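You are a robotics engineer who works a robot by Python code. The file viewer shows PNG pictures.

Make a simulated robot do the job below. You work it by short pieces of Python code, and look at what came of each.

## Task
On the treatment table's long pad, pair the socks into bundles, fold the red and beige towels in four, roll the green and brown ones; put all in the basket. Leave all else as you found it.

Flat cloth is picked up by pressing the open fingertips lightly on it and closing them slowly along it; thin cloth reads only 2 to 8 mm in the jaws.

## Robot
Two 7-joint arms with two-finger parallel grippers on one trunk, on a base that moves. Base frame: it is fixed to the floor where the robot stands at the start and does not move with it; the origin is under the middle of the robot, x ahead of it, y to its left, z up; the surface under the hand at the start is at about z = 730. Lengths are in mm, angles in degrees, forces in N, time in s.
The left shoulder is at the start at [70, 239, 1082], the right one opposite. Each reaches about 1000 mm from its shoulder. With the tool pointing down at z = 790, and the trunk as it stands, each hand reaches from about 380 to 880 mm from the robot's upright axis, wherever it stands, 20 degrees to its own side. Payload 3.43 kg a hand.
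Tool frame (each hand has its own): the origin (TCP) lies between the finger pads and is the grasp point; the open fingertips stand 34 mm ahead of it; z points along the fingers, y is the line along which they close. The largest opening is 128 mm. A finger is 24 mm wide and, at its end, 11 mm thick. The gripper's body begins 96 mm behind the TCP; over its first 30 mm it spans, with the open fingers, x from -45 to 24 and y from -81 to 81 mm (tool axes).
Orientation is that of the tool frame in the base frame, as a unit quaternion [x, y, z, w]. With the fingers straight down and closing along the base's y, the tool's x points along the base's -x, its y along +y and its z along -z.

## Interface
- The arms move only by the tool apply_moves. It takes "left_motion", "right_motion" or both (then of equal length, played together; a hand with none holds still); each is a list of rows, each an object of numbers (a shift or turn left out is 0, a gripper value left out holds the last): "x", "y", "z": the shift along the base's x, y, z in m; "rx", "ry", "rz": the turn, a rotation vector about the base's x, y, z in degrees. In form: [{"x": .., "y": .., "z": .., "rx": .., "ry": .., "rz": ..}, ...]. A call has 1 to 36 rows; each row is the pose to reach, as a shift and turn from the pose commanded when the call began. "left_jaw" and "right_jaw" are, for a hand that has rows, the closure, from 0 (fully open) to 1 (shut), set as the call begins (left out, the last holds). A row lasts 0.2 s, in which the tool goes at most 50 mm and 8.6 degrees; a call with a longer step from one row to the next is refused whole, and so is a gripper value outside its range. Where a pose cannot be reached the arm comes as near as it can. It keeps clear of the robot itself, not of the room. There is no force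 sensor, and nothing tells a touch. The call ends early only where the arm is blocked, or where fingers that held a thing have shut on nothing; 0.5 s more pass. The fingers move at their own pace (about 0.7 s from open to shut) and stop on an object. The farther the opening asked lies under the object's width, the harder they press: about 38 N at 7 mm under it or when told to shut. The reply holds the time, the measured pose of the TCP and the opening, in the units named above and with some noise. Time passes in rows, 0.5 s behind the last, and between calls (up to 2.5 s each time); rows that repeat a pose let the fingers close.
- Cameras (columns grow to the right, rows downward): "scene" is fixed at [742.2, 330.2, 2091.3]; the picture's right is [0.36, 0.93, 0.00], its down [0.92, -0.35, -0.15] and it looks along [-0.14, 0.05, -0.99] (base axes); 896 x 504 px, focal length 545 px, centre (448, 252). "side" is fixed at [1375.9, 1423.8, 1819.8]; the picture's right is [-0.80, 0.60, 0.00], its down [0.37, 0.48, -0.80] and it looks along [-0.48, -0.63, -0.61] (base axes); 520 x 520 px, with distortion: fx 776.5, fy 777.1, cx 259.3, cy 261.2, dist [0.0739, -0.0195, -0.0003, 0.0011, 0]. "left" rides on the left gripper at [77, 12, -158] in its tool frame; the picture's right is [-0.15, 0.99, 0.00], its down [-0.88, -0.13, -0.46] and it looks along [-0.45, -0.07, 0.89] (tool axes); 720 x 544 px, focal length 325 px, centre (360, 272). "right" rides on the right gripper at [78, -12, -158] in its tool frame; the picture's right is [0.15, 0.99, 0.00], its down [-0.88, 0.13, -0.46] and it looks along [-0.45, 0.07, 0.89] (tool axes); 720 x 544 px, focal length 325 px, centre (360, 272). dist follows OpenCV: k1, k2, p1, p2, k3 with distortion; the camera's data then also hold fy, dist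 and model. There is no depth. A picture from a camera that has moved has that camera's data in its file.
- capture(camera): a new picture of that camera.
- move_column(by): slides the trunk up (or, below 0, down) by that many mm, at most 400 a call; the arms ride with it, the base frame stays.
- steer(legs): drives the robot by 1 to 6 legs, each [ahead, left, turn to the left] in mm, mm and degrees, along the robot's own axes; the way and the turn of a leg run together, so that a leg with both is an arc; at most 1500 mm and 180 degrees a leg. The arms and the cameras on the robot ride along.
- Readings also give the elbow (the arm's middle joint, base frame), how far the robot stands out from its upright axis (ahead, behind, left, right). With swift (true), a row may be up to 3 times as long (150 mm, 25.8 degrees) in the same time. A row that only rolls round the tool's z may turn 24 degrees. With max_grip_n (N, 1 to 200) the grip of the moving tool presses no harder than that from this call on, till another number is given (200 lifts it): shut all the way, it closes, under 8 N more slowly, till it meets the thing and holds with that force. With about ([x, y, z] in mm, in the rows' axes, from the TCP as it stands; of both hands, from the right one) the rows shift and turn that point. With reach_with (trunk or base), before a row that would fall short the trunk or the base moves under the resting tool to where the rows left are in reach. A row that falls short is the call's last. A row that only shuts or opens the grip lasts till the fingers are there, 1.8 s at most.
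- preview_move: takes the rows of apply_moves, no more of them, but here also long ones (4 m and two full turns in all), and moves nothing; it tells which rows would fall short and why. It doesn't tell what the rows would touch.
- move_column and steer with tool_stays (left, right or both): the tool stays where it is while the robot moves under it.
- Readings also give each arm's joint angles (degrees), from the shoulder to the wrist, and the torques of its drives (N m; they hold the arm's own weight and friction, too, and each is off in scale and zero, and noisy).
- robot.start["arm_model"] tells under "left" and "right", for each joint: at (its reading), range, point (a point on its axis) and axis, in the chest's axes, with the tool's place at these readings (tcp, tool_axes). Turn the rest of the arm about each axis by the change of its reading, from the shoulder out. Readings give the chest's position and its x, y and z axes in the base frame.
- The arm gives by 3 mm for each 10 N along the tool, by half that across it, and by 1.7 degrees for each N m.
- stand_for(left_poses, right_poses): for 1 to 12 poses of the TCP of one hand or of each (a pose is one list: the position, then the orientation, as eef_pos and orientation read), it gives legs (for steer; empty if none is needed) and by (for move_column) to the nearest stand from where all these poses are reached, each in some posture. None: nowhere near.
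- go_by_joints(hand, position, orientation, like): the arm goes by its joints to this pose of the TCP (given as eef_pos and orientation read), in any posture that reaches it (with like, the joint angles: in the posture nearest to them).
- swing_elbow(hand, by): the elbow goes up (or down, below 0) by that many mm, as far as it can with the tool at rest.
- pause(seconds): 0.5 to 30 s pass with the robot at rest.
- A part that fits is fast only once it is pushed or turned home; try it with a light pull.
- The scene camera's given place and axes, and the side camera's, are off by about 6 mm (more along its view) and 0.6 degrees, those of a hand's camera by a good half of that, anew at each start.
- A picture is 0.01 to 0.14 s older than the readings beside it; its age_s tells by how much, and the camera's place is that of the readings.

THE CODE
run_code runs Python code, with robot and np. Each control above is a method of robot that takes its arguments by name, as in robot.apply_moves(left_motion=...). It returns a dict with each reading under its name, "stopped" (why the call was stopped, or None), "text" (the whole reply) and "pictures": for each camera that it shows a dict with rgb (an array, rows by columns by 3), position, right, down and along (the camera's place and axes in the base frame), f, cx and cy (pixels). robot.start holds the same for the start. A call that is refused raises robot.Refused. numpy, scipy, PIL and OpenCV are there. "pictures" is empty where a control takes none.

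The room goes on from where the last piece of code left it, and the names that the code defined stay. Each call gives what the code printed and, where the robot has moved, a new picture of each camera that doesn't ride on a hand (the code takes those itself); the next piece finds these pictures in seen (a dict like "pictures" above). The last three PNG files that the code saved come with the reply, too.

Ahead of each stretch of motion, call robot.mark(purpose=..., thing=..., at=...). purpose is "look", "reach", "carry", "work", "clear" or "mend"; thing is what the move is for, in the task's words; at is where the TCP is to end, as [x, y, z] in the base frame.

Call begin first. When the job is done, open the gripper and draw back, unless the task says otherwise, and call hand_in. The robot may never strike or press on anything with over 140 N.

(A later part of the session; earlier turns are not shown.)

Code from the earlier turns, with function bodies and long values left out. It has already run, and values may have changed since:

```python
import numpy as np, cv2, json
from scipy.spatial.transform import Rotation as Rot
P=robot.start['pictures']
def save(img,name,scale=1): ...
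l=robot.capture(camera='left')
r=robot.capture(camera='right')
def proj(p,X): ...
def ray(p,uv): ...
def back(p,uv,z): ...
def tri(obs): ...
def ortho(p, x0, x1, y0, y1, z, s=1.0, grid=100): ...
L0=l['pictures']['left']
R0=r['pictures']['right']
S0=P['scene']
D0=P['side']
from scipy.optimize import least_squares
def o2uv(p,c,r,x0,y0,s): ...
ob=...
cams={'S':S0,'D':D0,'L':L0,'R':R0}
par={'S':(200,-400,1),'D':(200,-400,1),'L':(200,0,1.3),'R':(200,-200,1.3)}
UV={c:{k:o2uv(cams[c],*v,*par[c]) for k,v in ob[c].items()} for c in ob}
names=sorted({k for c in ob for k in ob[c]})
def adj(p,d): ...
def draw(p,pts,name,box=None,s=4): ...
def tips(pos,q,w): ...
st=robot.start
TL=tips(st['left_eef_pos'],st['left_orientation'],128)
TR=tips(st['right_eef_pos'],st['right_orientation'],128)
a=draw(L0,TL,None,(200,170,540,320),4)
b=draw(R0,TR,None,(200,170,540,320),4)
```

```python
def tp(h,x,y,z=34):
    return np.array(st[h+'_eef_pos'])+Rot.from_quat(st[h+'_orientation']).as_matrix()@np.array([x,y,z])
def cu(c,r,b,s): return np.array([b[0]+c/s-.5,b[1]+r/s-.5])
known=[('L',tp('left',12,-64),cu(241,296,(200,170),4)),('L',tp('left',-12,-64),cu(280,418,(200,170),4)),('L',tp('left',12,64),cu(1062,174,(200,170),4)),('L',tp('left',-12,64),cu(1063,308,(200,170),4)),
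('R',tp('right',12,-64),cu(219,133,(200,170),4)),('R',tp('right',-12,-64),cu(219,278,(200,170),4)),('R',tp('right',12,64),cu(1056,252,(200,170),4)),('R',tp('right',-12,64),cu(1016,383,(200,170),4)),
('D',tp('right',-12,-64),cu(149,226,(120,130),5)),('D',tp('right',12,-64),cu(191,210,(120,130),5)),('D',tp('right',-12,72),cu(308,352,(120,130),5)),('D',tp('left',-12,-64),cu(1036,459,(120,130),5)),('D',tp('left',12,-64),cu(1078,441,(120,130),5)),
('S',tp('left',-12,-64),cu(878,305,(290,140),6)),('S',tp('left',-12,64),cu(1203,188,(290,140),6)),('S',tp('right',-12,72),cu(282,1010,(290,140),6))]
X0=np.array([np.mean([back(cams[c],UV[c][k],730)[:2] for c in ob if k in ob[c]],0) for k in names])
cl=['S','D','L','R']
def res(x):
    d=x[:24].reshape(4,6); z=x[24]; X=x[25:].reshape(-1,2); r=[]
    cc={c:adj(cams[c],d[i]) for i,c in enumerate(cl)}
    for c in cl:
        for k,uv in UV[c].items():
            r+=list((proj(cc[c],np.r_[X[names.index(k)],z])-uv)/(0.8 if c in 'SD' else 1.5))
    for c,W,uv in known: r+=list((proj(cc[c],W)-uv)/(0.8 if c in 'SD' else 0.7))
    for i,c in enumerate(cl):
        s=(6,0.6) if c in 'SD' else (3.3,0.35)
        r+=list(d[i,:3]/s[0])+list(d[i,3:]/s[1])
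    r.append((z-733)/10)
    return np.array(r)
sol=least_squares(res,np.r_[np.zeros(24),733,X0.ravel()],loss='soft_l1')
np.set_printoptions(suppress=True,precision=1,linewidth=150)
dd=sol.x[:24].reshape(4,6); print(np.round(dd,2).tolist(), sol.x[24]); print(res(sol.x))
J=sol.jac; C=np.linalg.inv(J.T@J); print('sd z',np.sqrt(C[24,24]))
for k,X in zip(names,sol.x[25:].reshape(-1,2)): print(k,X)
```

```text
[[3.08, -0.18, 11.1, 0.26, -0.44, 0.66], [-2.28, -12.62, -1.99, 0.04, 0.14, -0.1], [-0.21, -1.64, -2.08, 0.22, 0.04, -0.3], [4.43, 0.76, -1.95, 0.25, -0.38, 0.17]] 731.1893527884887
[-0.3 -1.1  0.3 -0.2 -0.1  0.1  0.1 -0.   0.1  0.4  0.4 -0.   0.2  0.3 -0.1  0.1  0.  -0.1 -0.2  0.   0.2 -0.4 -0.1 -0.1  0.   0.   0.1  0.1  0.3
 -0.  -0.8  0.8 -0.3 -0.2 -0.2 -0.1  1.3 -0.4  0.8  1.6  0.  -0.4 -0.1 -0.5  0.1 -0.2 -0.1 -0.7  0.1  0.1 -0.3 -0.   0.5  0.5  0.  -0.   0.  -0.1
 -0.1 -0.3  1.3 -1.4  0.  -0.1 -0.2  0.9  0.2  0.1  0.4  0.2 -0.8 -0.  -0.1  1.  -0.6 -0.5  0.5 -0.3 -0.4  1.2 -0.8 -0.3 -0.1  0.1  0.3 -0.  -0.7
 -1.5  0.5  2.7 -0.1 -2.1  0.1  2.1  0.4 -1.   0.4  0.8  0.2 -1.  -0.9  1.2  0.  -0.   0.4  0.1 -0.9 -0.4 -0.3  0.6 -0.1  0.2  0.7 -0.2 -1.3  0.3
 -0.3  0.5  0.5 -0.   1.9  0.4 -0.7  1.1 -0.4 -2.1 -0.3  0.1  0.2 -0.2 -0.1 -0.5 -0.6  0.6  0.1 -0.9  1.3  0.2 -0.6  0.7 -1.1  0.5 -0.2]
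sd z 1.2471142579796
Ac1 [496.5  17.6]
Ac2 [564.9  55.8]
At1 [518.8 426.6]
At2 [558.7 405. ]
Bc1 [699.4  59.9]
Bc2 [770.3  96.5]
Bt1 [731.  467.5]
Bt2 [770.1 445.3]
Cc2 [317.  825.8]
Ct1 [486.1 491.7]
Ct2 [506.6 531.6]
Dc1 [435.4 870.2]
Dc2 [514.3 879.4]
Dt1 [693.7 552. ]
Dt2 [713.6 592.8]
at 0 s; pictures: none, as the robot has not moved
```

```python
Rl=Rot.from_quat(st['left_orientation']).as_matrix(); Rr=Rot.from_quat(st['right_orientation']).as_matrix()
HC={}
for h,c,Rm,i in(('left',L0,Rl,2),('right',R0,Rr,3)):
    HC[h]=(Rm.T@dd[i,:3],Rm.T@dd[i,3:],np.array([Rm.T@c[k] for k in('right','down','along')]))
def fix(name,p):
    if name=='scene': return adj(p,dd[0])
    if name=='side': return adj(p,dd[1])
    A=np.array([p[k] for k in('right','down','along')]); Rm=A.T@HC[name][2]
    return adj(p,np.r_[Rm@HC[name][0],Rm@HC[name][1]])
def cap(name): return fix(name,robot.capture(camera=name)['pictures'][name])
TH=17.9
def setframe(th):
    global TH,U,V,RT
    TH=th; U=np.array([np.cos(np.radians(th)),np.sin(np.radians(th)),0]); V=np.array([-U[1],U[0],0]); RT=np.array([U,V,[0,0,1]]).T
setframe(17.9)
def W(u,v,z=730): return RT@np.array([u,v,z],float)
def T(X): return RT.T@np.asarray(X,float)
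def top(p,u0,u1,v0,v1,z=731,s=1.0,grid=50,pts=None):
    us=np.arange(u0,u1,1/s); vs=np.arange(v0,v1,1/s)
    A,B=np.meshgrid(us,vs,indexing='ij'); Wd=np.stack([A,B,np.full_like(A,z)],-1)@RT.T
    uv=proj(p,Wd).astype(np.float32)
    bad=((Wd-p['position'])@p['along'])<1; uv[bad]=-10
    img=cv2.remap(p['rgb'],uv[...,0],uv[...,1],cv2.INTER_CUBIC)
    if grid:
        o=img.copy()
        for x in range(int(np.ceil(u0/grid))*grid,u1,grid): cv2.line(o,(0,int((x-u0)*s)),(img.shape[1],int((x-u0)*s)),(0,0,0),1)
        for y in range(int(np.ceil(v0/grid))*grid,v1,grid): cv2.line(o,(int((y-v0)*s),0),(int((y-v0)*s),img.shape[0]),(0,0,0),1)
        img=cv2.addWeighted(img,0.78,o,0.22,0)
        for x in range(int(np.ceil(u0/grid))*grid,u1,grid): cv2.putText(img,str(x),(2,int((x-u0)*s)-2),0,0.45,(200,0,0),1,cv2.LINE_AA)
        for y in range(int(np.ceil(v0/grid))*grid,v1,grid): cv2.putText(img,str(y),(int((y-v0)*s)+2,12),0,0.45,(200,0,0),1,cv2.LINE_AA)
    if pts is not None:
        for q in pts: cv2.circle(img,(int((q[1]-v0)*s),int((q[0]-u0)*s)),3,(255,0,0),-1)
    return img
Sf=fix('scene',S0); Df=fix('side',D0)
save(top(Sf,400,1150,-550,800,731,1.2),'o1.png')
save(top(Df,400,1150,-550,800,731,1.2),'o2.png')
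for k,X in zip(names,sol.x[25:].reshape(-1,2)): print(k,T(np.r_[X,731]))
# floor things
for uv in [(275/2.5,1122/2.5),(100/2.5,1298/2.5),(450/2.5,1215/2.5)]:
    print([T(back(Df,uv,z)) for z in (0,50,100)])
for uv in [(160+300/2.5,60+475/2.5),(160+470/2.5,60+420/2.5),(160+528/2.5,60+290/2.5),(160+135/2.5,60+400/2.5)]:
    print([back(Sf,uv,z) for z in (100,200,300)])
```

```text
Ac1 [ 477.9 -135.8  731. ]
Ac2 [ 554.7 -120.5  731. ]
At1 [624.8 246.5 731. ]
At2 [656.2 213.7 731. ]
Bc1 [ 684. -158.  731.]
Bc2 [ 762.6 -144.9  731. ]
Bt1 [839.3 220.2 731. ]
Bt2 [869.6 187.  731. ]
Cc2 [555.5 688.4 731. ]
Ct1 [613.7 318.5 731. ]
Ct2 [645.4 350.2 731. ]
Dc1 [681.8 694.2 731. ]
Dc2 [759.7 678.7 731. ]
Dt1 [829.8 312.1 731. ]
Dt2 [861.2 344.7 731. ]
[array([ 766.1, -283.5,    0. ]), array([ 792.9, -250.4,   50. ]), array([ 819.7, -217.2,  100. ])]
[array([1042.2, -273.2,    0. ]), array([1061.4, -240.3,   50. ]), array([1080.7, -207.5,  100. ])]
[array([749.9, -32.8,   0. ]), array([777.2,  -6.5,  50. ]), array([804.4,  19.7, 100. ])]
[array([ 254.2, -137. ,  100. ]), array([ 278.7, -113.7,  200. ]), array([303.2, -90.4, 300. ])]
[array([262.8, 125.8, 100. ]), array([286.9, 136. , 200. ]), array([311. , 146.2, 300. ])]
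[array([103.6, 272.7, 100. ]), array([135.7, 275.5, 200. ]), array([167.7, 278.4, 300. ])]
[array([  61.1, -332.9,  100. ]), array([  95.3, -299.8,  200. ]), array([ 129.4, -266.7,  300. ])]
at 0 s; pictures: o1.png, o2.png
```

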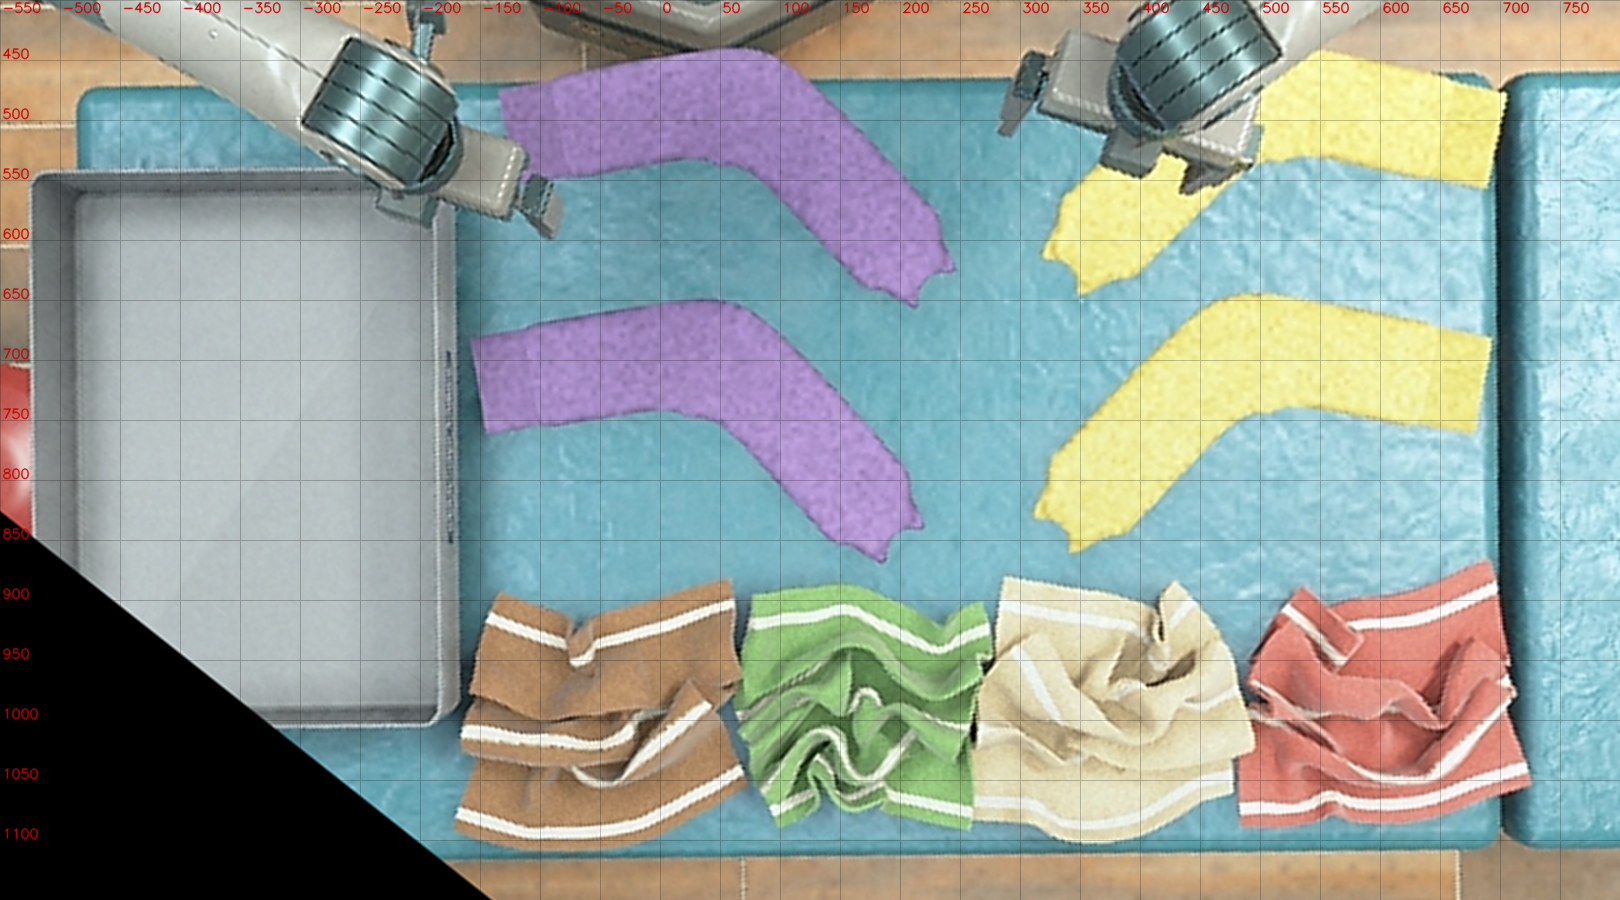

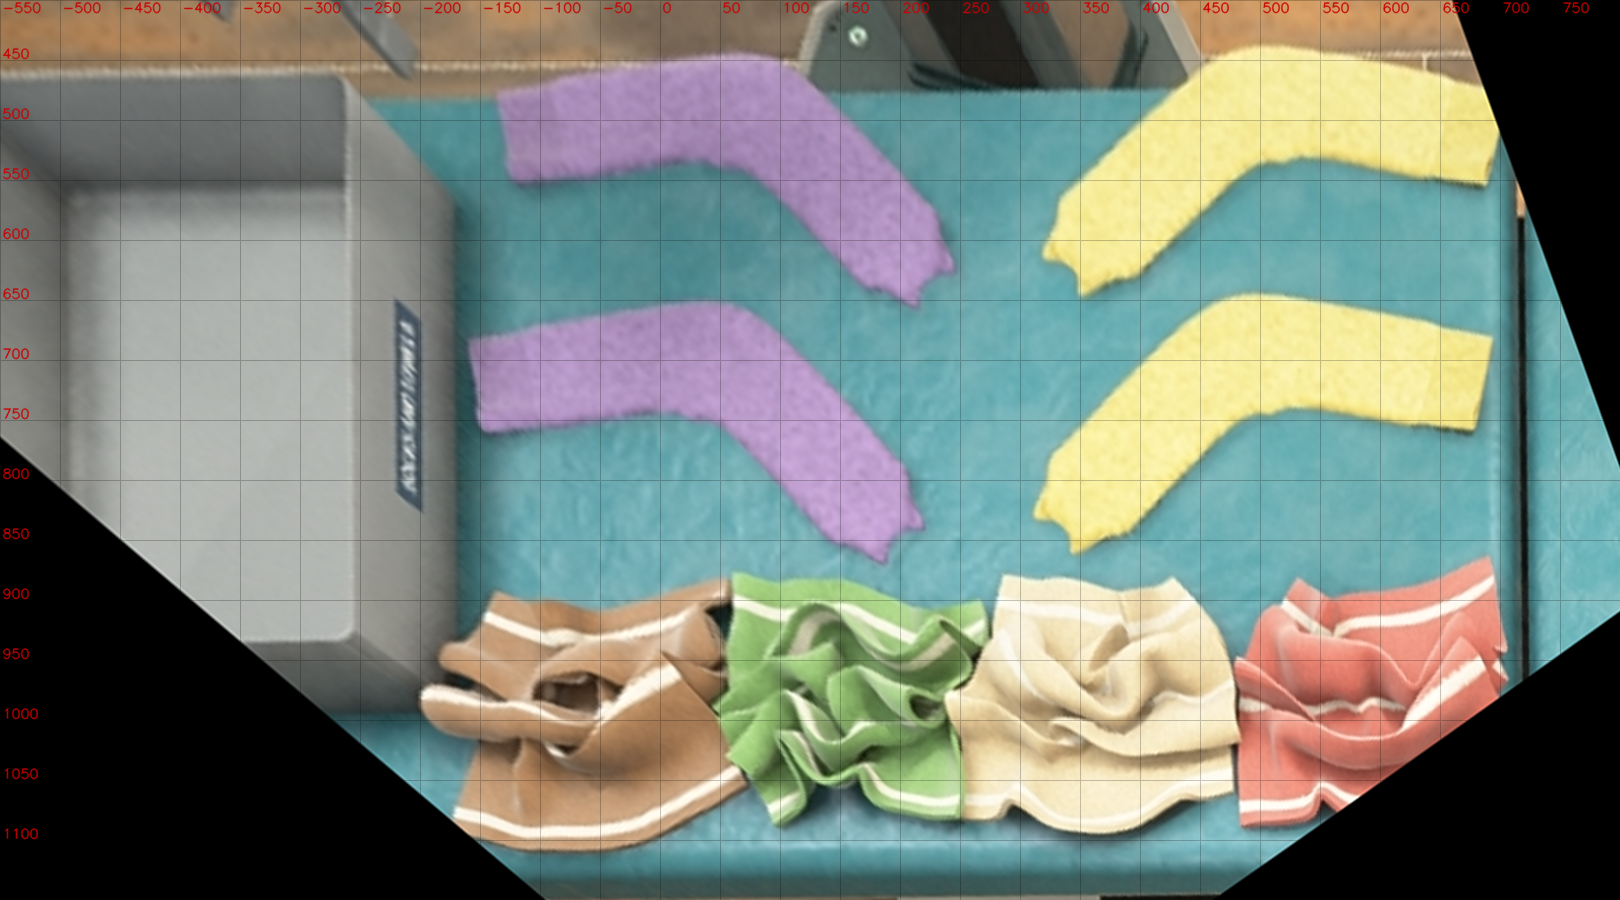

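```python
from scipy.spatial.transform import Slerp
from scipy.interpolate import PchipInterpolator
setframe(18.4)
RD=Rot.from_quat([0,1,0,0])
def ori(yaw=0,tx=0,ty=0):
    """table-frame orientation: tool down, yaw about z; tx: turn about the yawed u axis (tips swing to +v); ty: about the yawed v axis (+: tips swing to -u)"""
    return Rot.from_euler('z',yaw,degrees=True)*Rot.from_euler('y',ty,degrees=True)*Rot.from_euler('x',tx,degrees=True)*RD
def RTr(): return Rot.from_matrix(RT)
TIP=np.array([0,0,34.])
CMD={}; LAST={}
def sync(r,hands=('left','right')):
    for h in hands: CMD[h]=(np.array(r[h+'_eef_pos'],float),Rot.from_quat(r[h+'_orientation']))
def note_(r):
    LAST.update({k:v for k,v in r.items() if k not in('pictures',)})
sync(robot.start); note_(robot.start)
def tip(h,meas=False):
    p,R=(np.array(LAST[h+'_eef_pos']),Rot.from_quat(LAST[h+'_orientation'])) if meas else CMD[h]
    return T(p+R.apply(TIP)), RTr().inv()*R
def tcp_of(p,R):
    return W(*(np.asarray(p,float)-R.apply(TIP))), RTr()*R
def show(r=None):
    for h in('left','right'):
        p,R=tip(h,True); c,_=tip(h)
        print(h,'tip',p,'cmd',c,'w',LAST[h+'_gripper_width'],'j',np.round(LAST[h+'_joint angles']).astype(int).tolist())
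    if LAST.get('stopped'): print('STOPPED',LAST['stopped'],LAST['text'])
def curve(h,wps,start=None):
    """wps: list of (tip position in table frame, orientation or None); smooth dense path"""
    p0,R0_=start if start is not None else tip(h)
    ps=[np.array(p0,float)]; Rs=[R0_]
    for w in wps:
        ps.append(np.array(w[0],float)); Rs.append(w[1] if len(w)>1 and w[1] is not None else Rs[-1])
    ps=np.array(ps)
    d=[max(np.linalg.norm(ps[i+1]-ps[i]),4*np.degrees((Rs[i+1]*Rs[i].inv()).magnitude()),1e-3) for i in range(len(ps)-1)]
    return ps,Rs,np.array(d)
def plan(paths,step=40,ang=7.5,n=None,ease=True,starts=None):
    """paths: {hand: wps}; hands with equal waypoint counts pass them together"""
    cs={h:curve(h,w,(starts or {}).get(h)) for h,w in paths.items()}
    same=len({len(c[2]) for c in cs.values()})==1
    dm=np.max([c[2] for c in cs.values()],0) if same else None
    F={}
    for h,(ps,Rs,d) in cs.items():
        dd_=dm if same else d
        t=np.r_[0,np.cumsum(dd_)]/dd_.sum(); t[-1]=1
        F[h]=(PchipInterpolator(t,ps) if len(t)>2 else (lambda s,ps=ps:ps[0]+np.outer(s,ps[1]-ps[0])),Slerp(t,Rot.concatenate(Rs)))
    for k in ([n] if n else range(1,200)):
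        if ease and k>=4:
            w=np.ones(k); w[0]=w[-1]=0.55
        else: w=np.ones(k)
        s=np.clip(np.r_[0,np.cumsum(w)]/w.sum(),0,1)
        out={}; ok=True
        for h,(fp,fr) in F.items():
            pp=fp(s); rr=fr(s); tc=[tcp_of(pp[i],rr[i]) for i in range(k+1)]
            for i in range(k):
                if max(np.linalg.norm(tc[i+1][0]-tc[i][0]),np.linalg.norm(pp[i+1]-pp[i]))>step or np.degrees((rr[i+1]*rr[i].inv()).magnitude())>ang: ok=False
            out[h]=tc[1:]
        if ok or n: return out
def rows_of(h,tcs,base=None):
    p0,R0_=base or CMD[h]; rows=[]; prev=np.zeros(3)
    for p,R in tcs:
        d=(p-p0)/1000; rv=np.degrees((R*R0_.inv()).as_rotvec())
        rows.append(dict(x=float(d[0]),y=float(d[1]),z=float(d[2]),rx=float(rv[0]),ry=float(rv[1]),rz=float(rv[2])))
    return rows
def jaw_of(w): return float(np.clip(1-w/128.,0,1))
def run(pl,jaw=None,hold=0,quiet=False,**kw):
    pl={h:list(v)+[v[-1]]*hold for h,v in pl.items()}
    n=len(next(iter(pl.values()))); k=int(np.ceil(n/36)); m=int(np.ceil(n/k))
    for i in range(0,n,m):
        a=dict(kw)
        for h in pl:
            a[h+'_motion']=rows_of(h,pl[h][i:i+m])
            if jaw and h in jaw and i==0: a[h+'_jaw']=jaw_of(jaw[h])
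        r=robot.apply_moves(**a); note_(r)
        if r['stopped']:
            sync(r,list(pl)); show(); raise RuntimeError('stopped: '+str(r['stopped']))
        for h in pl: CMD[h]=pl[h][min(i+m,n)-1]
    if not quiet: show()
    return r
def go(left=None,right=None,jaw=None,step=45,ang=8,n=None,hold=0,ease=True,quiet=False,**kw):
    paths={h:w for h,w in(('left',left),('right',right)) if w is not None}
    return run(plan(paths,step,ang,n,ease),jaw,hold,quiet,**kw)
def prev(left=None,right=None,step=45,ang=8):
    paths={h:w for h,w in(('left',left),('right',right)) if w is not None}
    pl=plan(paths,step,ang); n=len(next(iter(pl.values())))
    idx=np.unique(np.round(np.linspace(0,n-1,min(n,36))).astype(int))
    r=robot.preview_move(**{h+'_motion':rows_of(h,[pl[h][i] for i in idx]) for h in pl}); print(n,'rows;',r['text'])
def stand():
    x,y,hd=LAST['robot x, y, heading']; return T([x,y,0])[:2],hd-TH
def drive(u,v,hd=0,**kw):
    x,y,h0=LAST['robot x, y, heading']; d=W(u,v,0)[:2]-[x,y]; th=TH+hd-h0
    a=np.radians(h0+th/2); c,s=np.cos(a),np.sin(a); k=np.sinc(np.radians(th/2)/np.pi)
    leg=[float((c*d[0]+s*d[1])/k),float((-s*d[0]+c*d[1])/k),float(th)]
    r=robot.steer(legs=[leg],**kw); note_(r); sync(r); print('stand',stand(),r['stopped']); show(); return r
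def mark(purpose,thing,p): robot.mark(purpose=purpose,thing=thing,at=[float(round(x,1)) for x in W(p[0],p[1],p[2]+34)])
SK={k:T(np.r_[X,731])[:2] for k,X in zip(names,sol.x[25:].reshape(-1,2))}
print({k:np.round(v).tolist() for k,v in SK.items()})
def pose7(p,R):
    a,b=tcp_of(p,R); return [float(x) for x in list(a)+list(b.as_quat())]
print(robot.stand_for(left_poses=[pose7((518,660,730),ori(10)),pose7((726,650,730),ori(10)),pose7((830,360,760),ori(40))],right_poses=[pose7((600,365,730),ori(40)),pose7((820,360,730),ori(40))])['text'])
save(top(Sf,400,950,250,760,731,2.4),'o1.png');save(top(Df,400,950,250,760,731,2.4),'o2.png')
```

```text
{'Ac1': [477.0, -140.0], 'Ac2': [554.0, -125.0], 'At1': [627.0, 241.0], 'At2': [658.0, 208.0], 'Bc1': [683.0, -164.0], 'Bc2': [761.0, -152.0], 'Bt1': [841.0, 213.0], 'Bt2': [871.0, 179.0], 'Cc2': [562.0, 684.0], 'Ct1': [616.0, 313.0], 'Ct2': [648.0, 345.0], 'Dc1': [688.0, 688.0], 'Dc2': [766.0, 672.0], 'Dt1': [832.0, 305.0], 'Dt2': [864.0, 337.0]}
legs: [[75.0, 300.0, 0.0], [0.0, 0.0, 15.0]]
by: 0.0
at 0 s; pictures: scene, side, o1.png, o2.png
```

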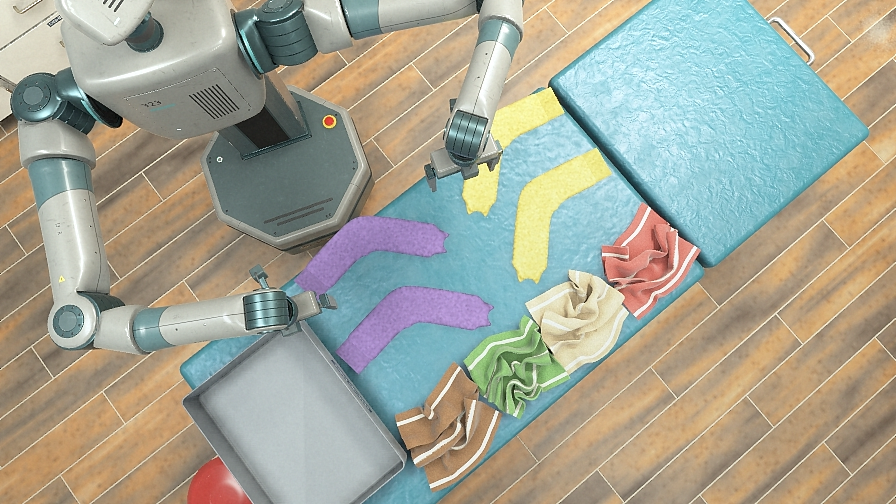

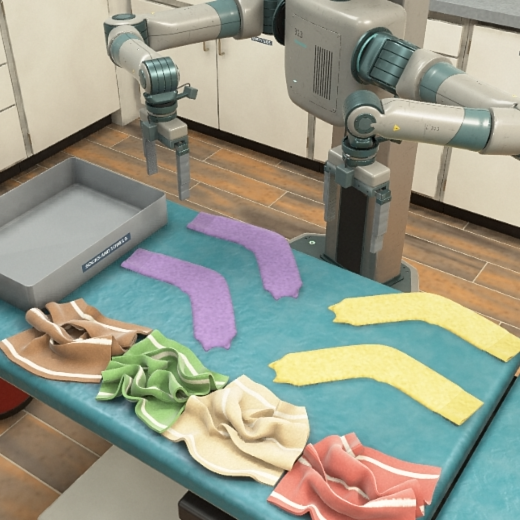

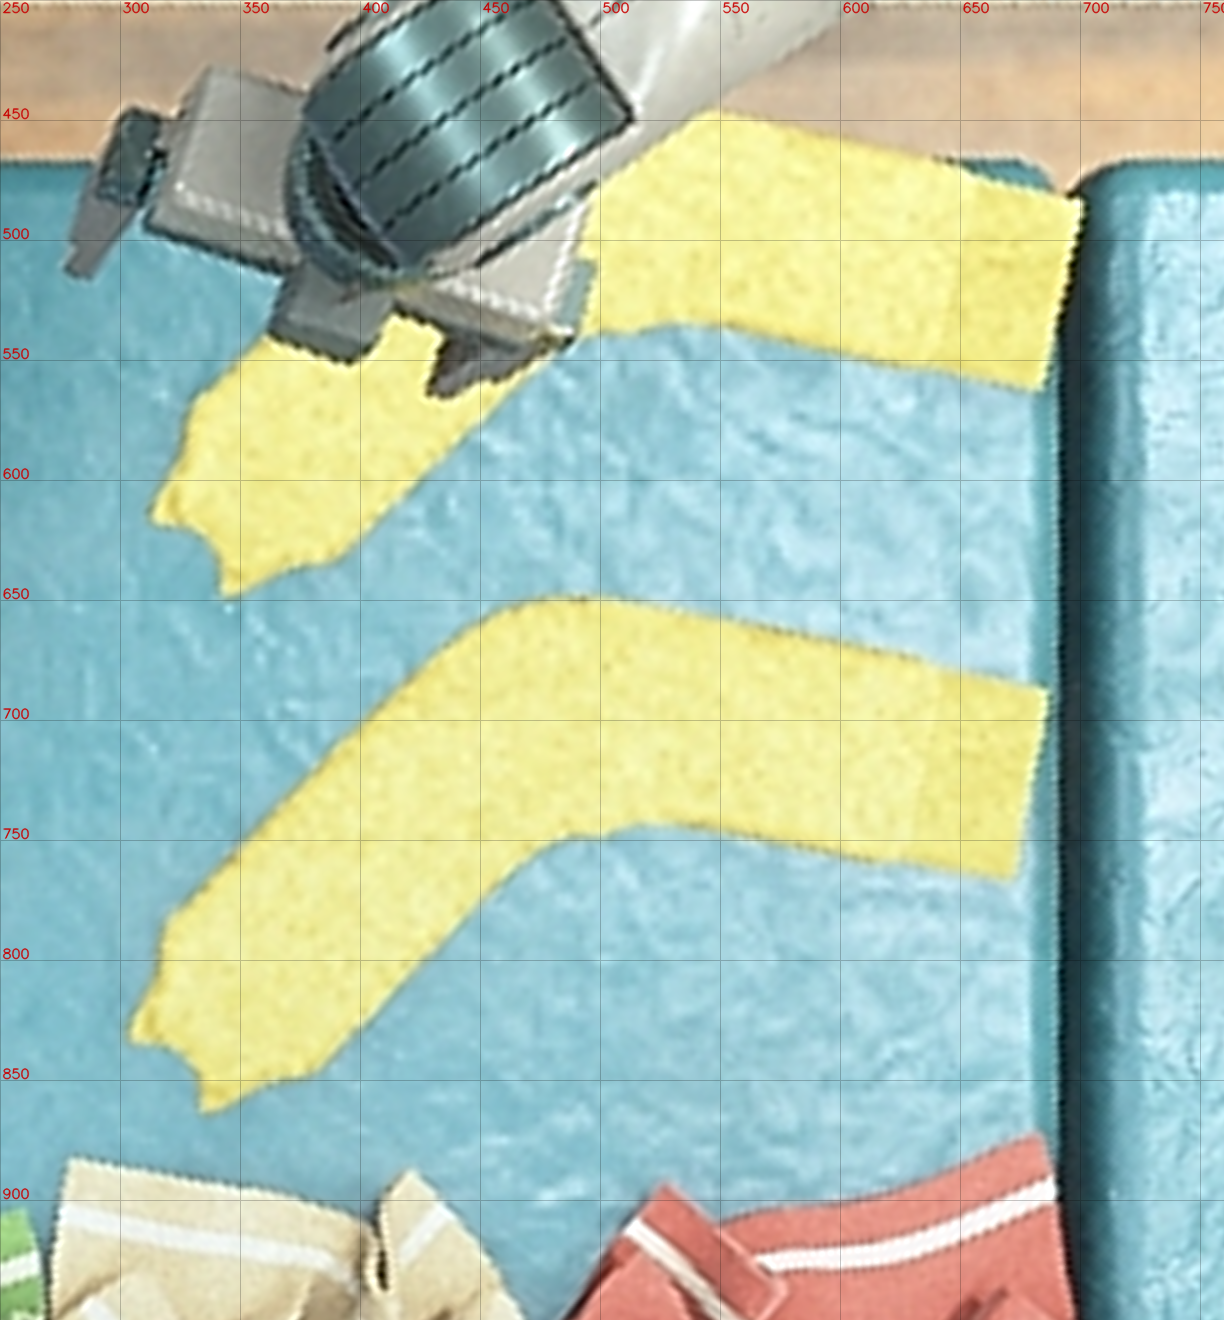

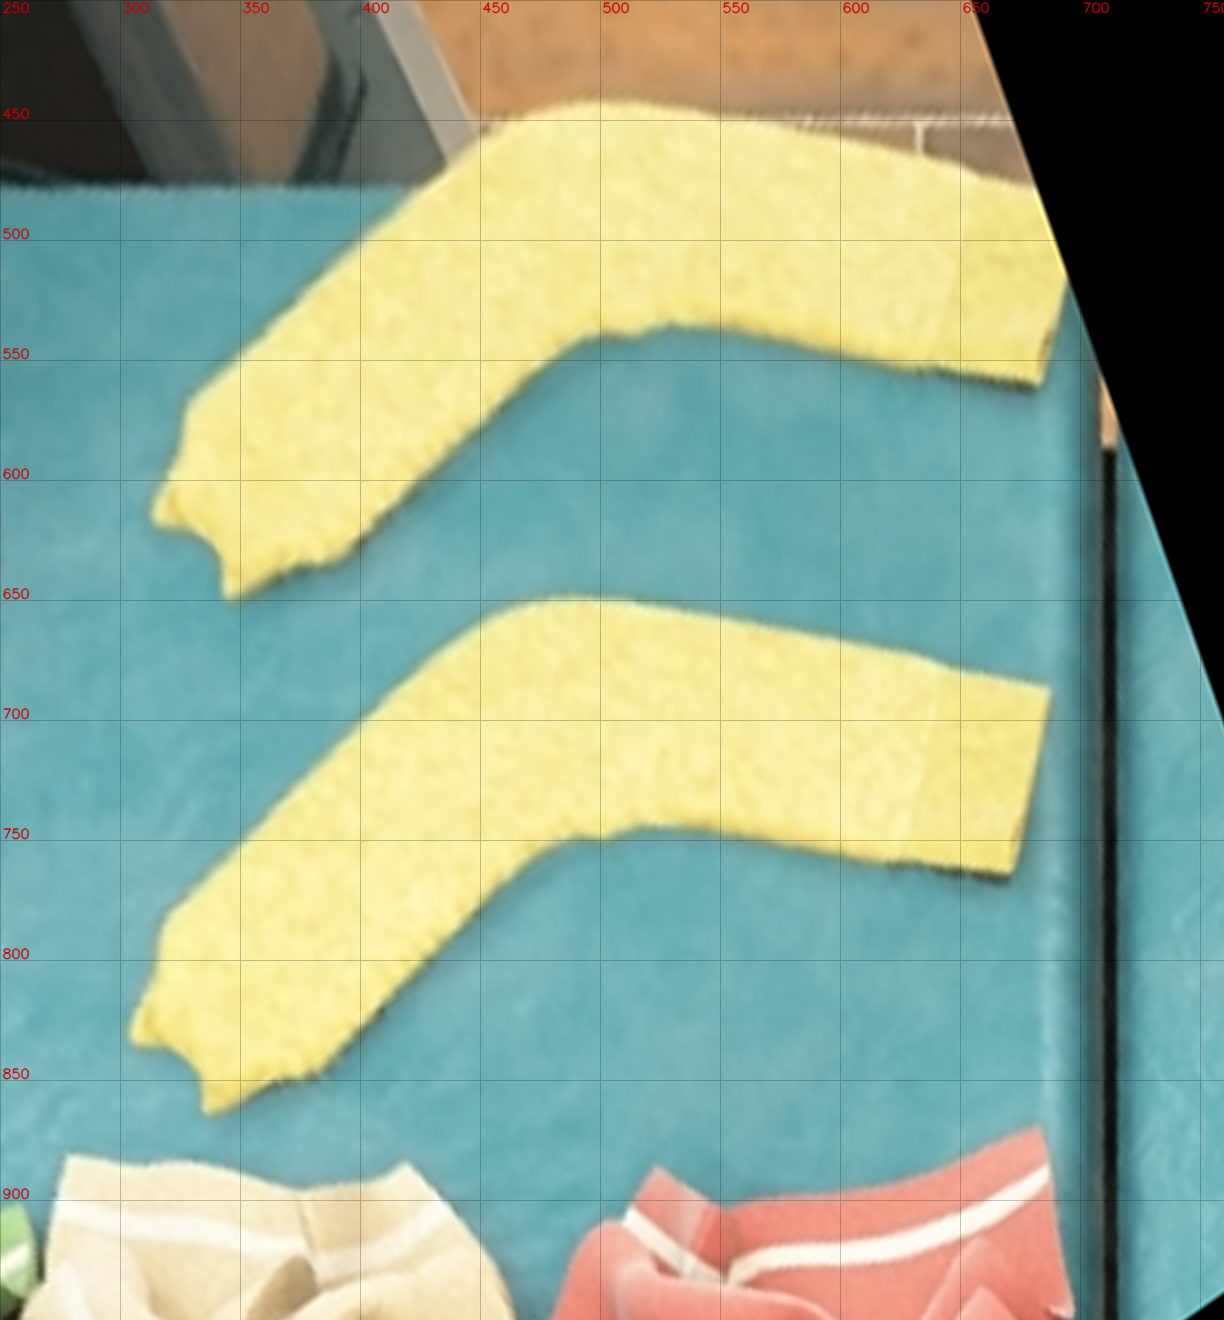

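```python
mark('reach','near yellow sock',(513,648,731))
r=drive(130,275,0)
print(r['text'])
prev(left=[((513,650,790),ori(-11)),((513,648,731),None),((720,636,760),None)],right=[((598,366,790),ori(43)),((598,366,731),None),((814,358,760),None)])
```

```text
stand (array([124.2, 265.7]), 0.3000000000000007) None
left tip [553.4 760.4 897.3] cmd [553.4 760.4 897.3] w 127.9 j [122, 84, -110, 121, 99, -99, 38]
right tip [727.1 320.8 862.9] cmd [727.1 320.8 862.9] w 127.9 j [91, 9, -83, 88, 91, -97, 78]
time: 2.8
left_eef_pos: [285.1, 896.3, 931.3]
left_orientation: [-0.165, 0.986, -0.001, -0.001]
left_gripper_width: 127.9
left_joint angles: [122.2, 83.6, -109.9, 120.9, 99.2, -98.6, 37.6]
left_joint torques: [11.84, -11.16, 10.1, -1.34, -0.17, -0.12, 0.1]
left_elbow: [-43.0, 969.0, 1114.0]
right_eef_pos: [588.7, 534.0, 896.9]
right_orientation: [-0.163, 0.987, -0.001, -0.001]
right_gripper_width: 127.9
right_joint angles: [91.3, 9.2, -83.4, 87.5, 90.9, -96.8, 78.4]
right_joint torques: [26.94, 1.92, 5.29, -2.19, 0.26, 0.33, -0.15]
right_elbow: [595.0, 196.0, 1095.0]
trunk travel left (down, up): [-562.0, 378.0]
robot x, y, heading: [34.0, 291.3, 18.7]
stands out: [650.0, 300.0, 740.0, 340.0]
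chest position: [38.3, 299.9, 1081.3]
chest axes: [[0.9469, 0.3214, -0.0036], [-0.3214, 0.9469, -0.0018], [0.0028, 0.0028, 1.0]]
18 rows; every row is in reach
at 3 s; pictures: scene, side
```

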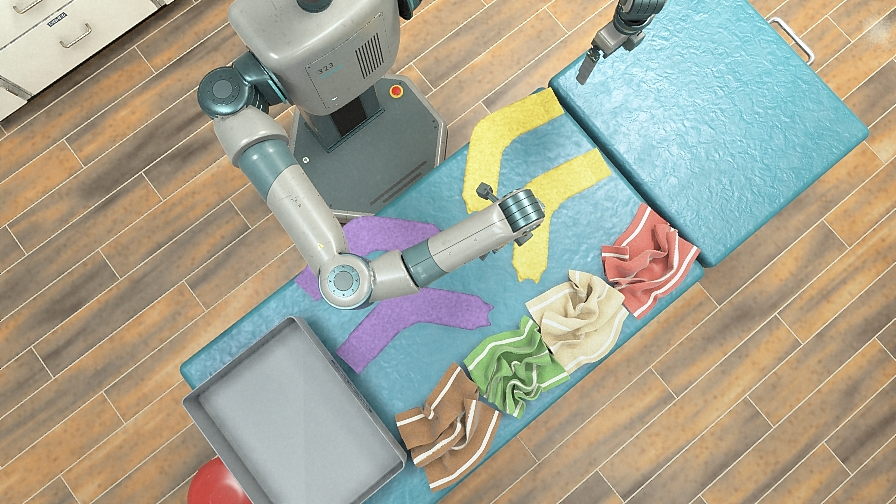

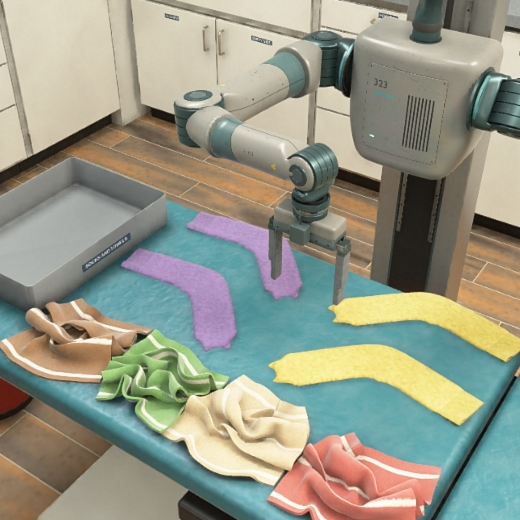

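```python
mark('reach','near yellow sock',(513,648,731))
def look(*names,s=1.5):
    out={}
    for nme in names:
        out[nme]=cap(nme); 
        if nme in('left','right'): save(out[nme]['rgb'][:400],nme+'.png',s)
    return out
go(left=[((515,655,785),ori(-11)),((513,648,742),None)],right=[((603,364,780),ori(43)),((598,366,742),None)],jaw={'left':44,'right':44})
print(LAST['left_joint torques'],LAST['right_joint torques'],LAST['chest position'])
pp=look('left','right')
H1=pp
save(np.hstack([top(pp['left'],400,650,500,760,731,3),top(pp['right'],450,700,270,530,731,3)]),'o1.png')
```

```text
left tip [512.2 647.1 743.3] cmd [513. 648. 742.] w 44.5 j [105, 75, -121, 138, 80, -77, 52]
right tip [597.1 365.1 743.2] cmd [598. 366. 742.] w 43.7 j [82, 5, -91, 106, 82, -90, 58]
[13.31, -4.86, 9.15, 1.09, -0.04, -0.22, 0.18] [24.68, 1.43, 4.66, -1.19, 0.19, 0.22, -0.15] [38.1, 300.0, 1079.6]
at 6 s; pictures: scene, side, left.png, right.png, o1.png
```

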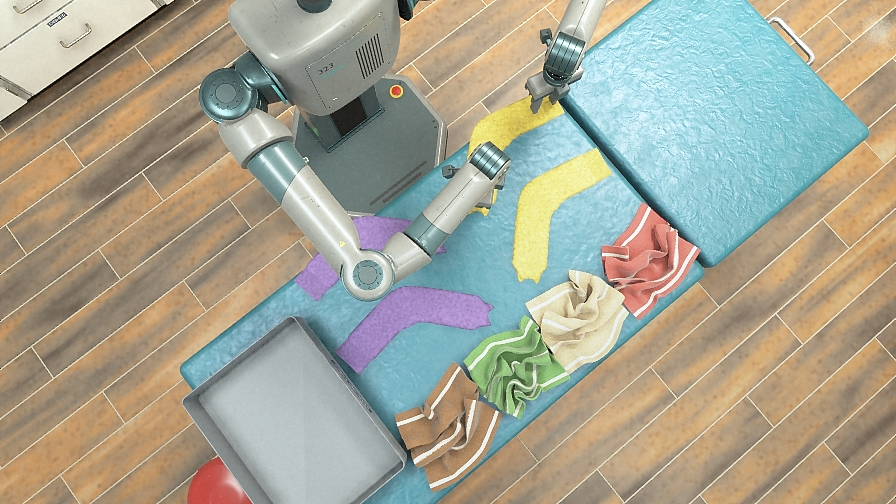

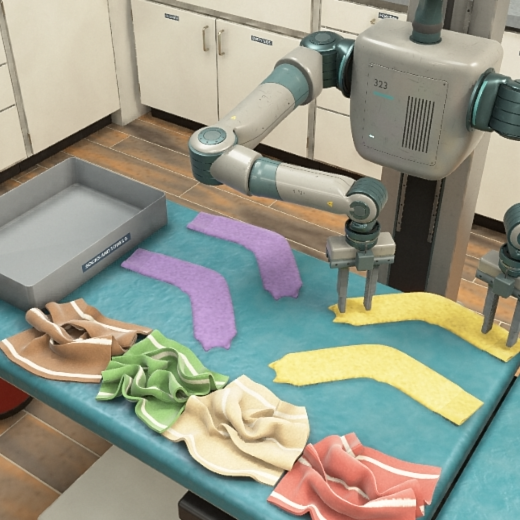

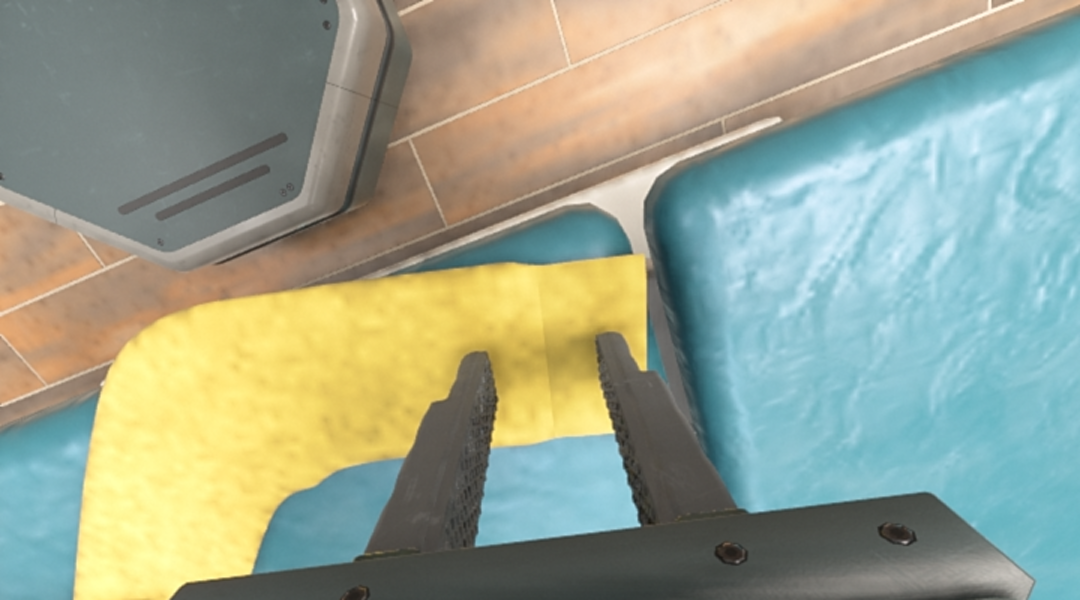

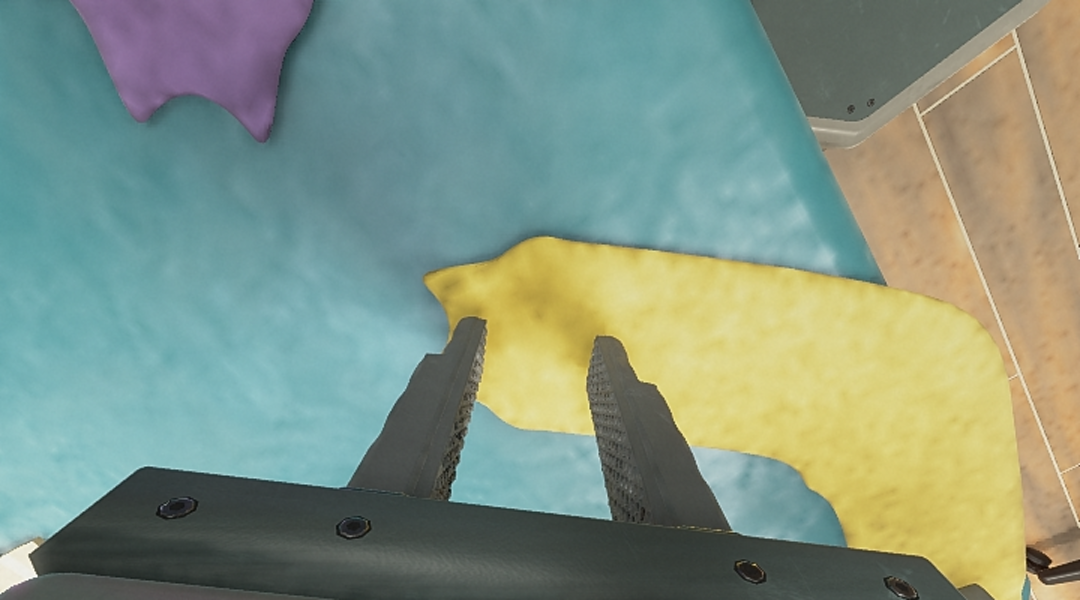

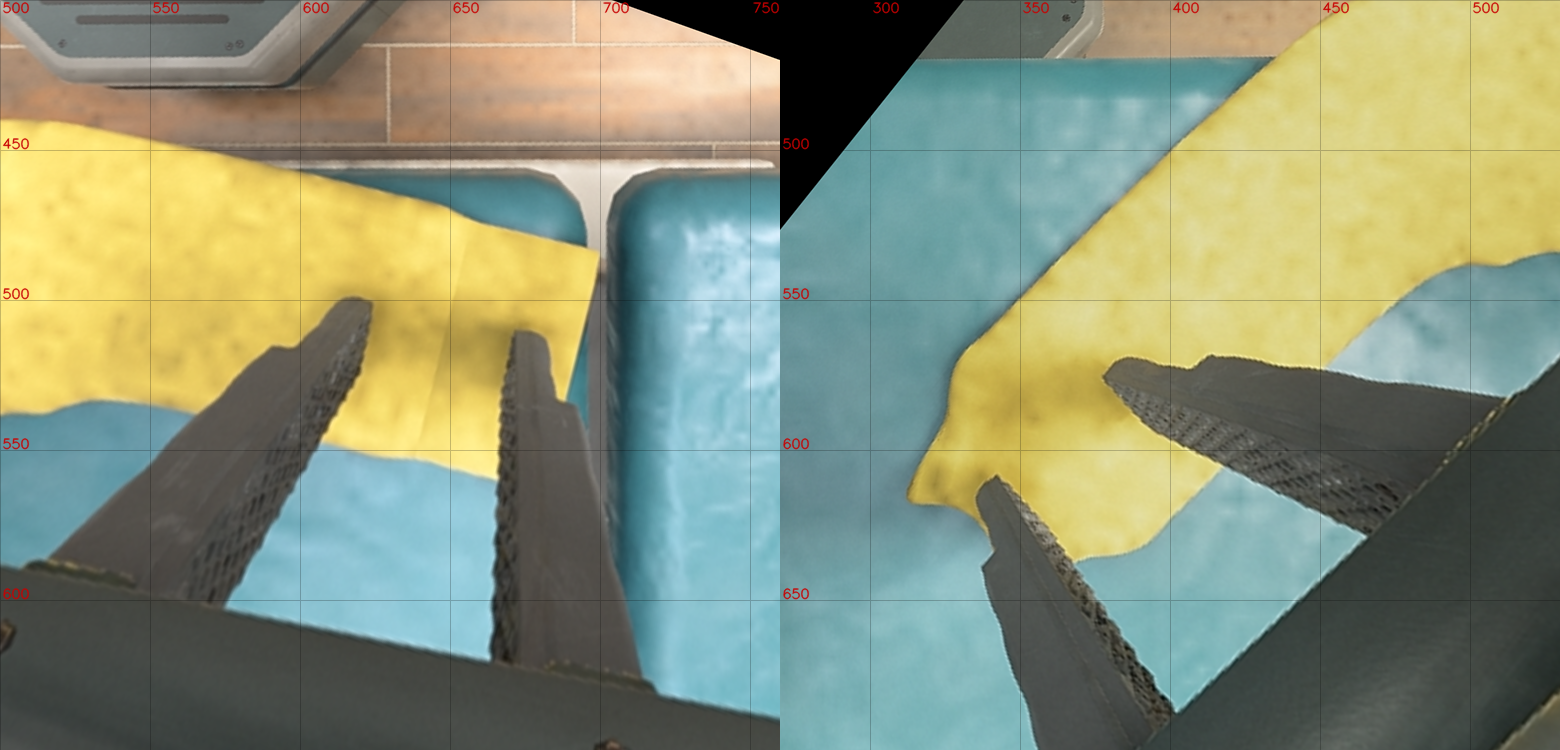

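```python
AM=robot.start['arm_model']
def fk(h,q=None,rd=None):
    rd=rd or LAST; m=AM[h]; q=np.array(rd[h+'_joint angles'] if q is None else q)
    Rm=np.eye(3); t=np.zeros(3); pts=[]; ax=[]
    for i in range(7):
        p=Rm@np.array(m['point'][i])+t; a=Rm@np.array(m['axis'][i]); pts.append(p); ax.append(a)
        Q=Rot.from_rotvec(a*np.radians(q[i]-m['at'][i])).as_matrix(); Rm=Q@Rm; t=Q@(t-p)+p
    Cm=np.array(rd['chest axes']).T; cp=np.array(rd['chest position'])
    tc=Cm@(Rm@np.array(m['tcp'])+t)+cp
    return tc,Cm@Rm@np.array(m['tool_axes']).T,np.array([Cm@p+cp for p in pts]),np.array([Cm@a for a in ax])
def force(h,tau0):
    tc,Rm,pts,ax=fk(h); tp_=tc+Rm@TIP
    Jv=np.cross(ax,(tp_-pts)/1000); dt=np.array(LAST[h+'_joint torques'])-tau0
    return T(np.linalg.lstsq(Jv,-dt,rcond=None)[0]),dt
def taus(): return {h:np.array(LAST[h+'_joint torques']) for h in('left','right')}
t0=taus()
go(left=[((513,648,728.5),None)],right=[((598,366,728.5),None)],n=3)
for h in t0: print(h,force(h,t0[h]))
```

```text
left tip [511.8 647.7 732.3] cmd [513.  648.  728.5] w 44.5 j [103, 75, -121, 138, 78, -76, 52]
right tip [596.8 365.5 732.2] cmd [598.  366.  728.5] w 43.7 j [81, 5, -92, 105, 80, -90, 58]
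left (array([-0.7,  0.5,  8. ]), array([-2.2,  0.4, -1.8, -0.5, -0. ,  0.5, -0.1]))
right (array([ 0.1, -1.9,  7.2]), array([-3.3, -0.3, -1.6, -0.4, -0. ,  0.3,  0. ]))
at 7 s; pictures: scene, side
```

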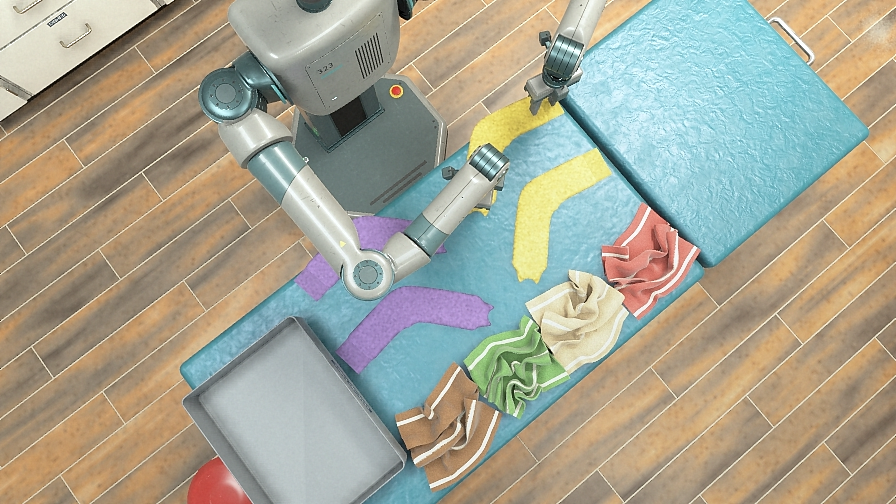

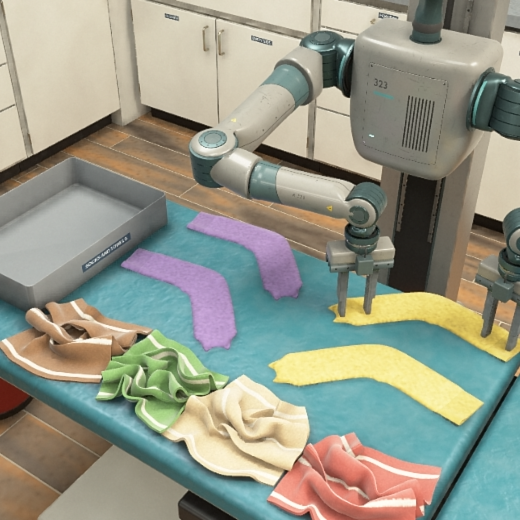

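```python
eL=np.array([0.19,0.98,0]); eR=np.array([0.68,-0.73,0])
pl_=np.array([513,648,729.])-16*eL; pr_=np.array([598,366,729.])-16*eR
go(left=[(pl_,None)],right=[(pr_,None)],n=2,hold=3,jaw={'left':0,'right':0},max_grip_n=20)
pp=look('left','right')
def crop(p,box,name=None,s=4):
    im=cv2.resize(p['rgb'][box[1]:box[3],box[0]:box[2]],None,fx=s,fy=s,interpolation=cv2.INTER_CUBIC)
    if name: save(im,name)
    return im
crop(cap('side'),(280,220,520,420),'d.png',5);
```

```text
left tip [509.6 631.7 732.5] cmd [510.  632.3 729. ] w 5.5 j [102, 73, -120, 139, 78, -75, 55]
right tip [586.1 377.3 732.3] cmd [587.1 377.7 729. ] w 5.5 j [81, 4, -92, 105, 80, -90, 59]
at 9 s; pictures: scene, side, left.png, right.png, d.png
```

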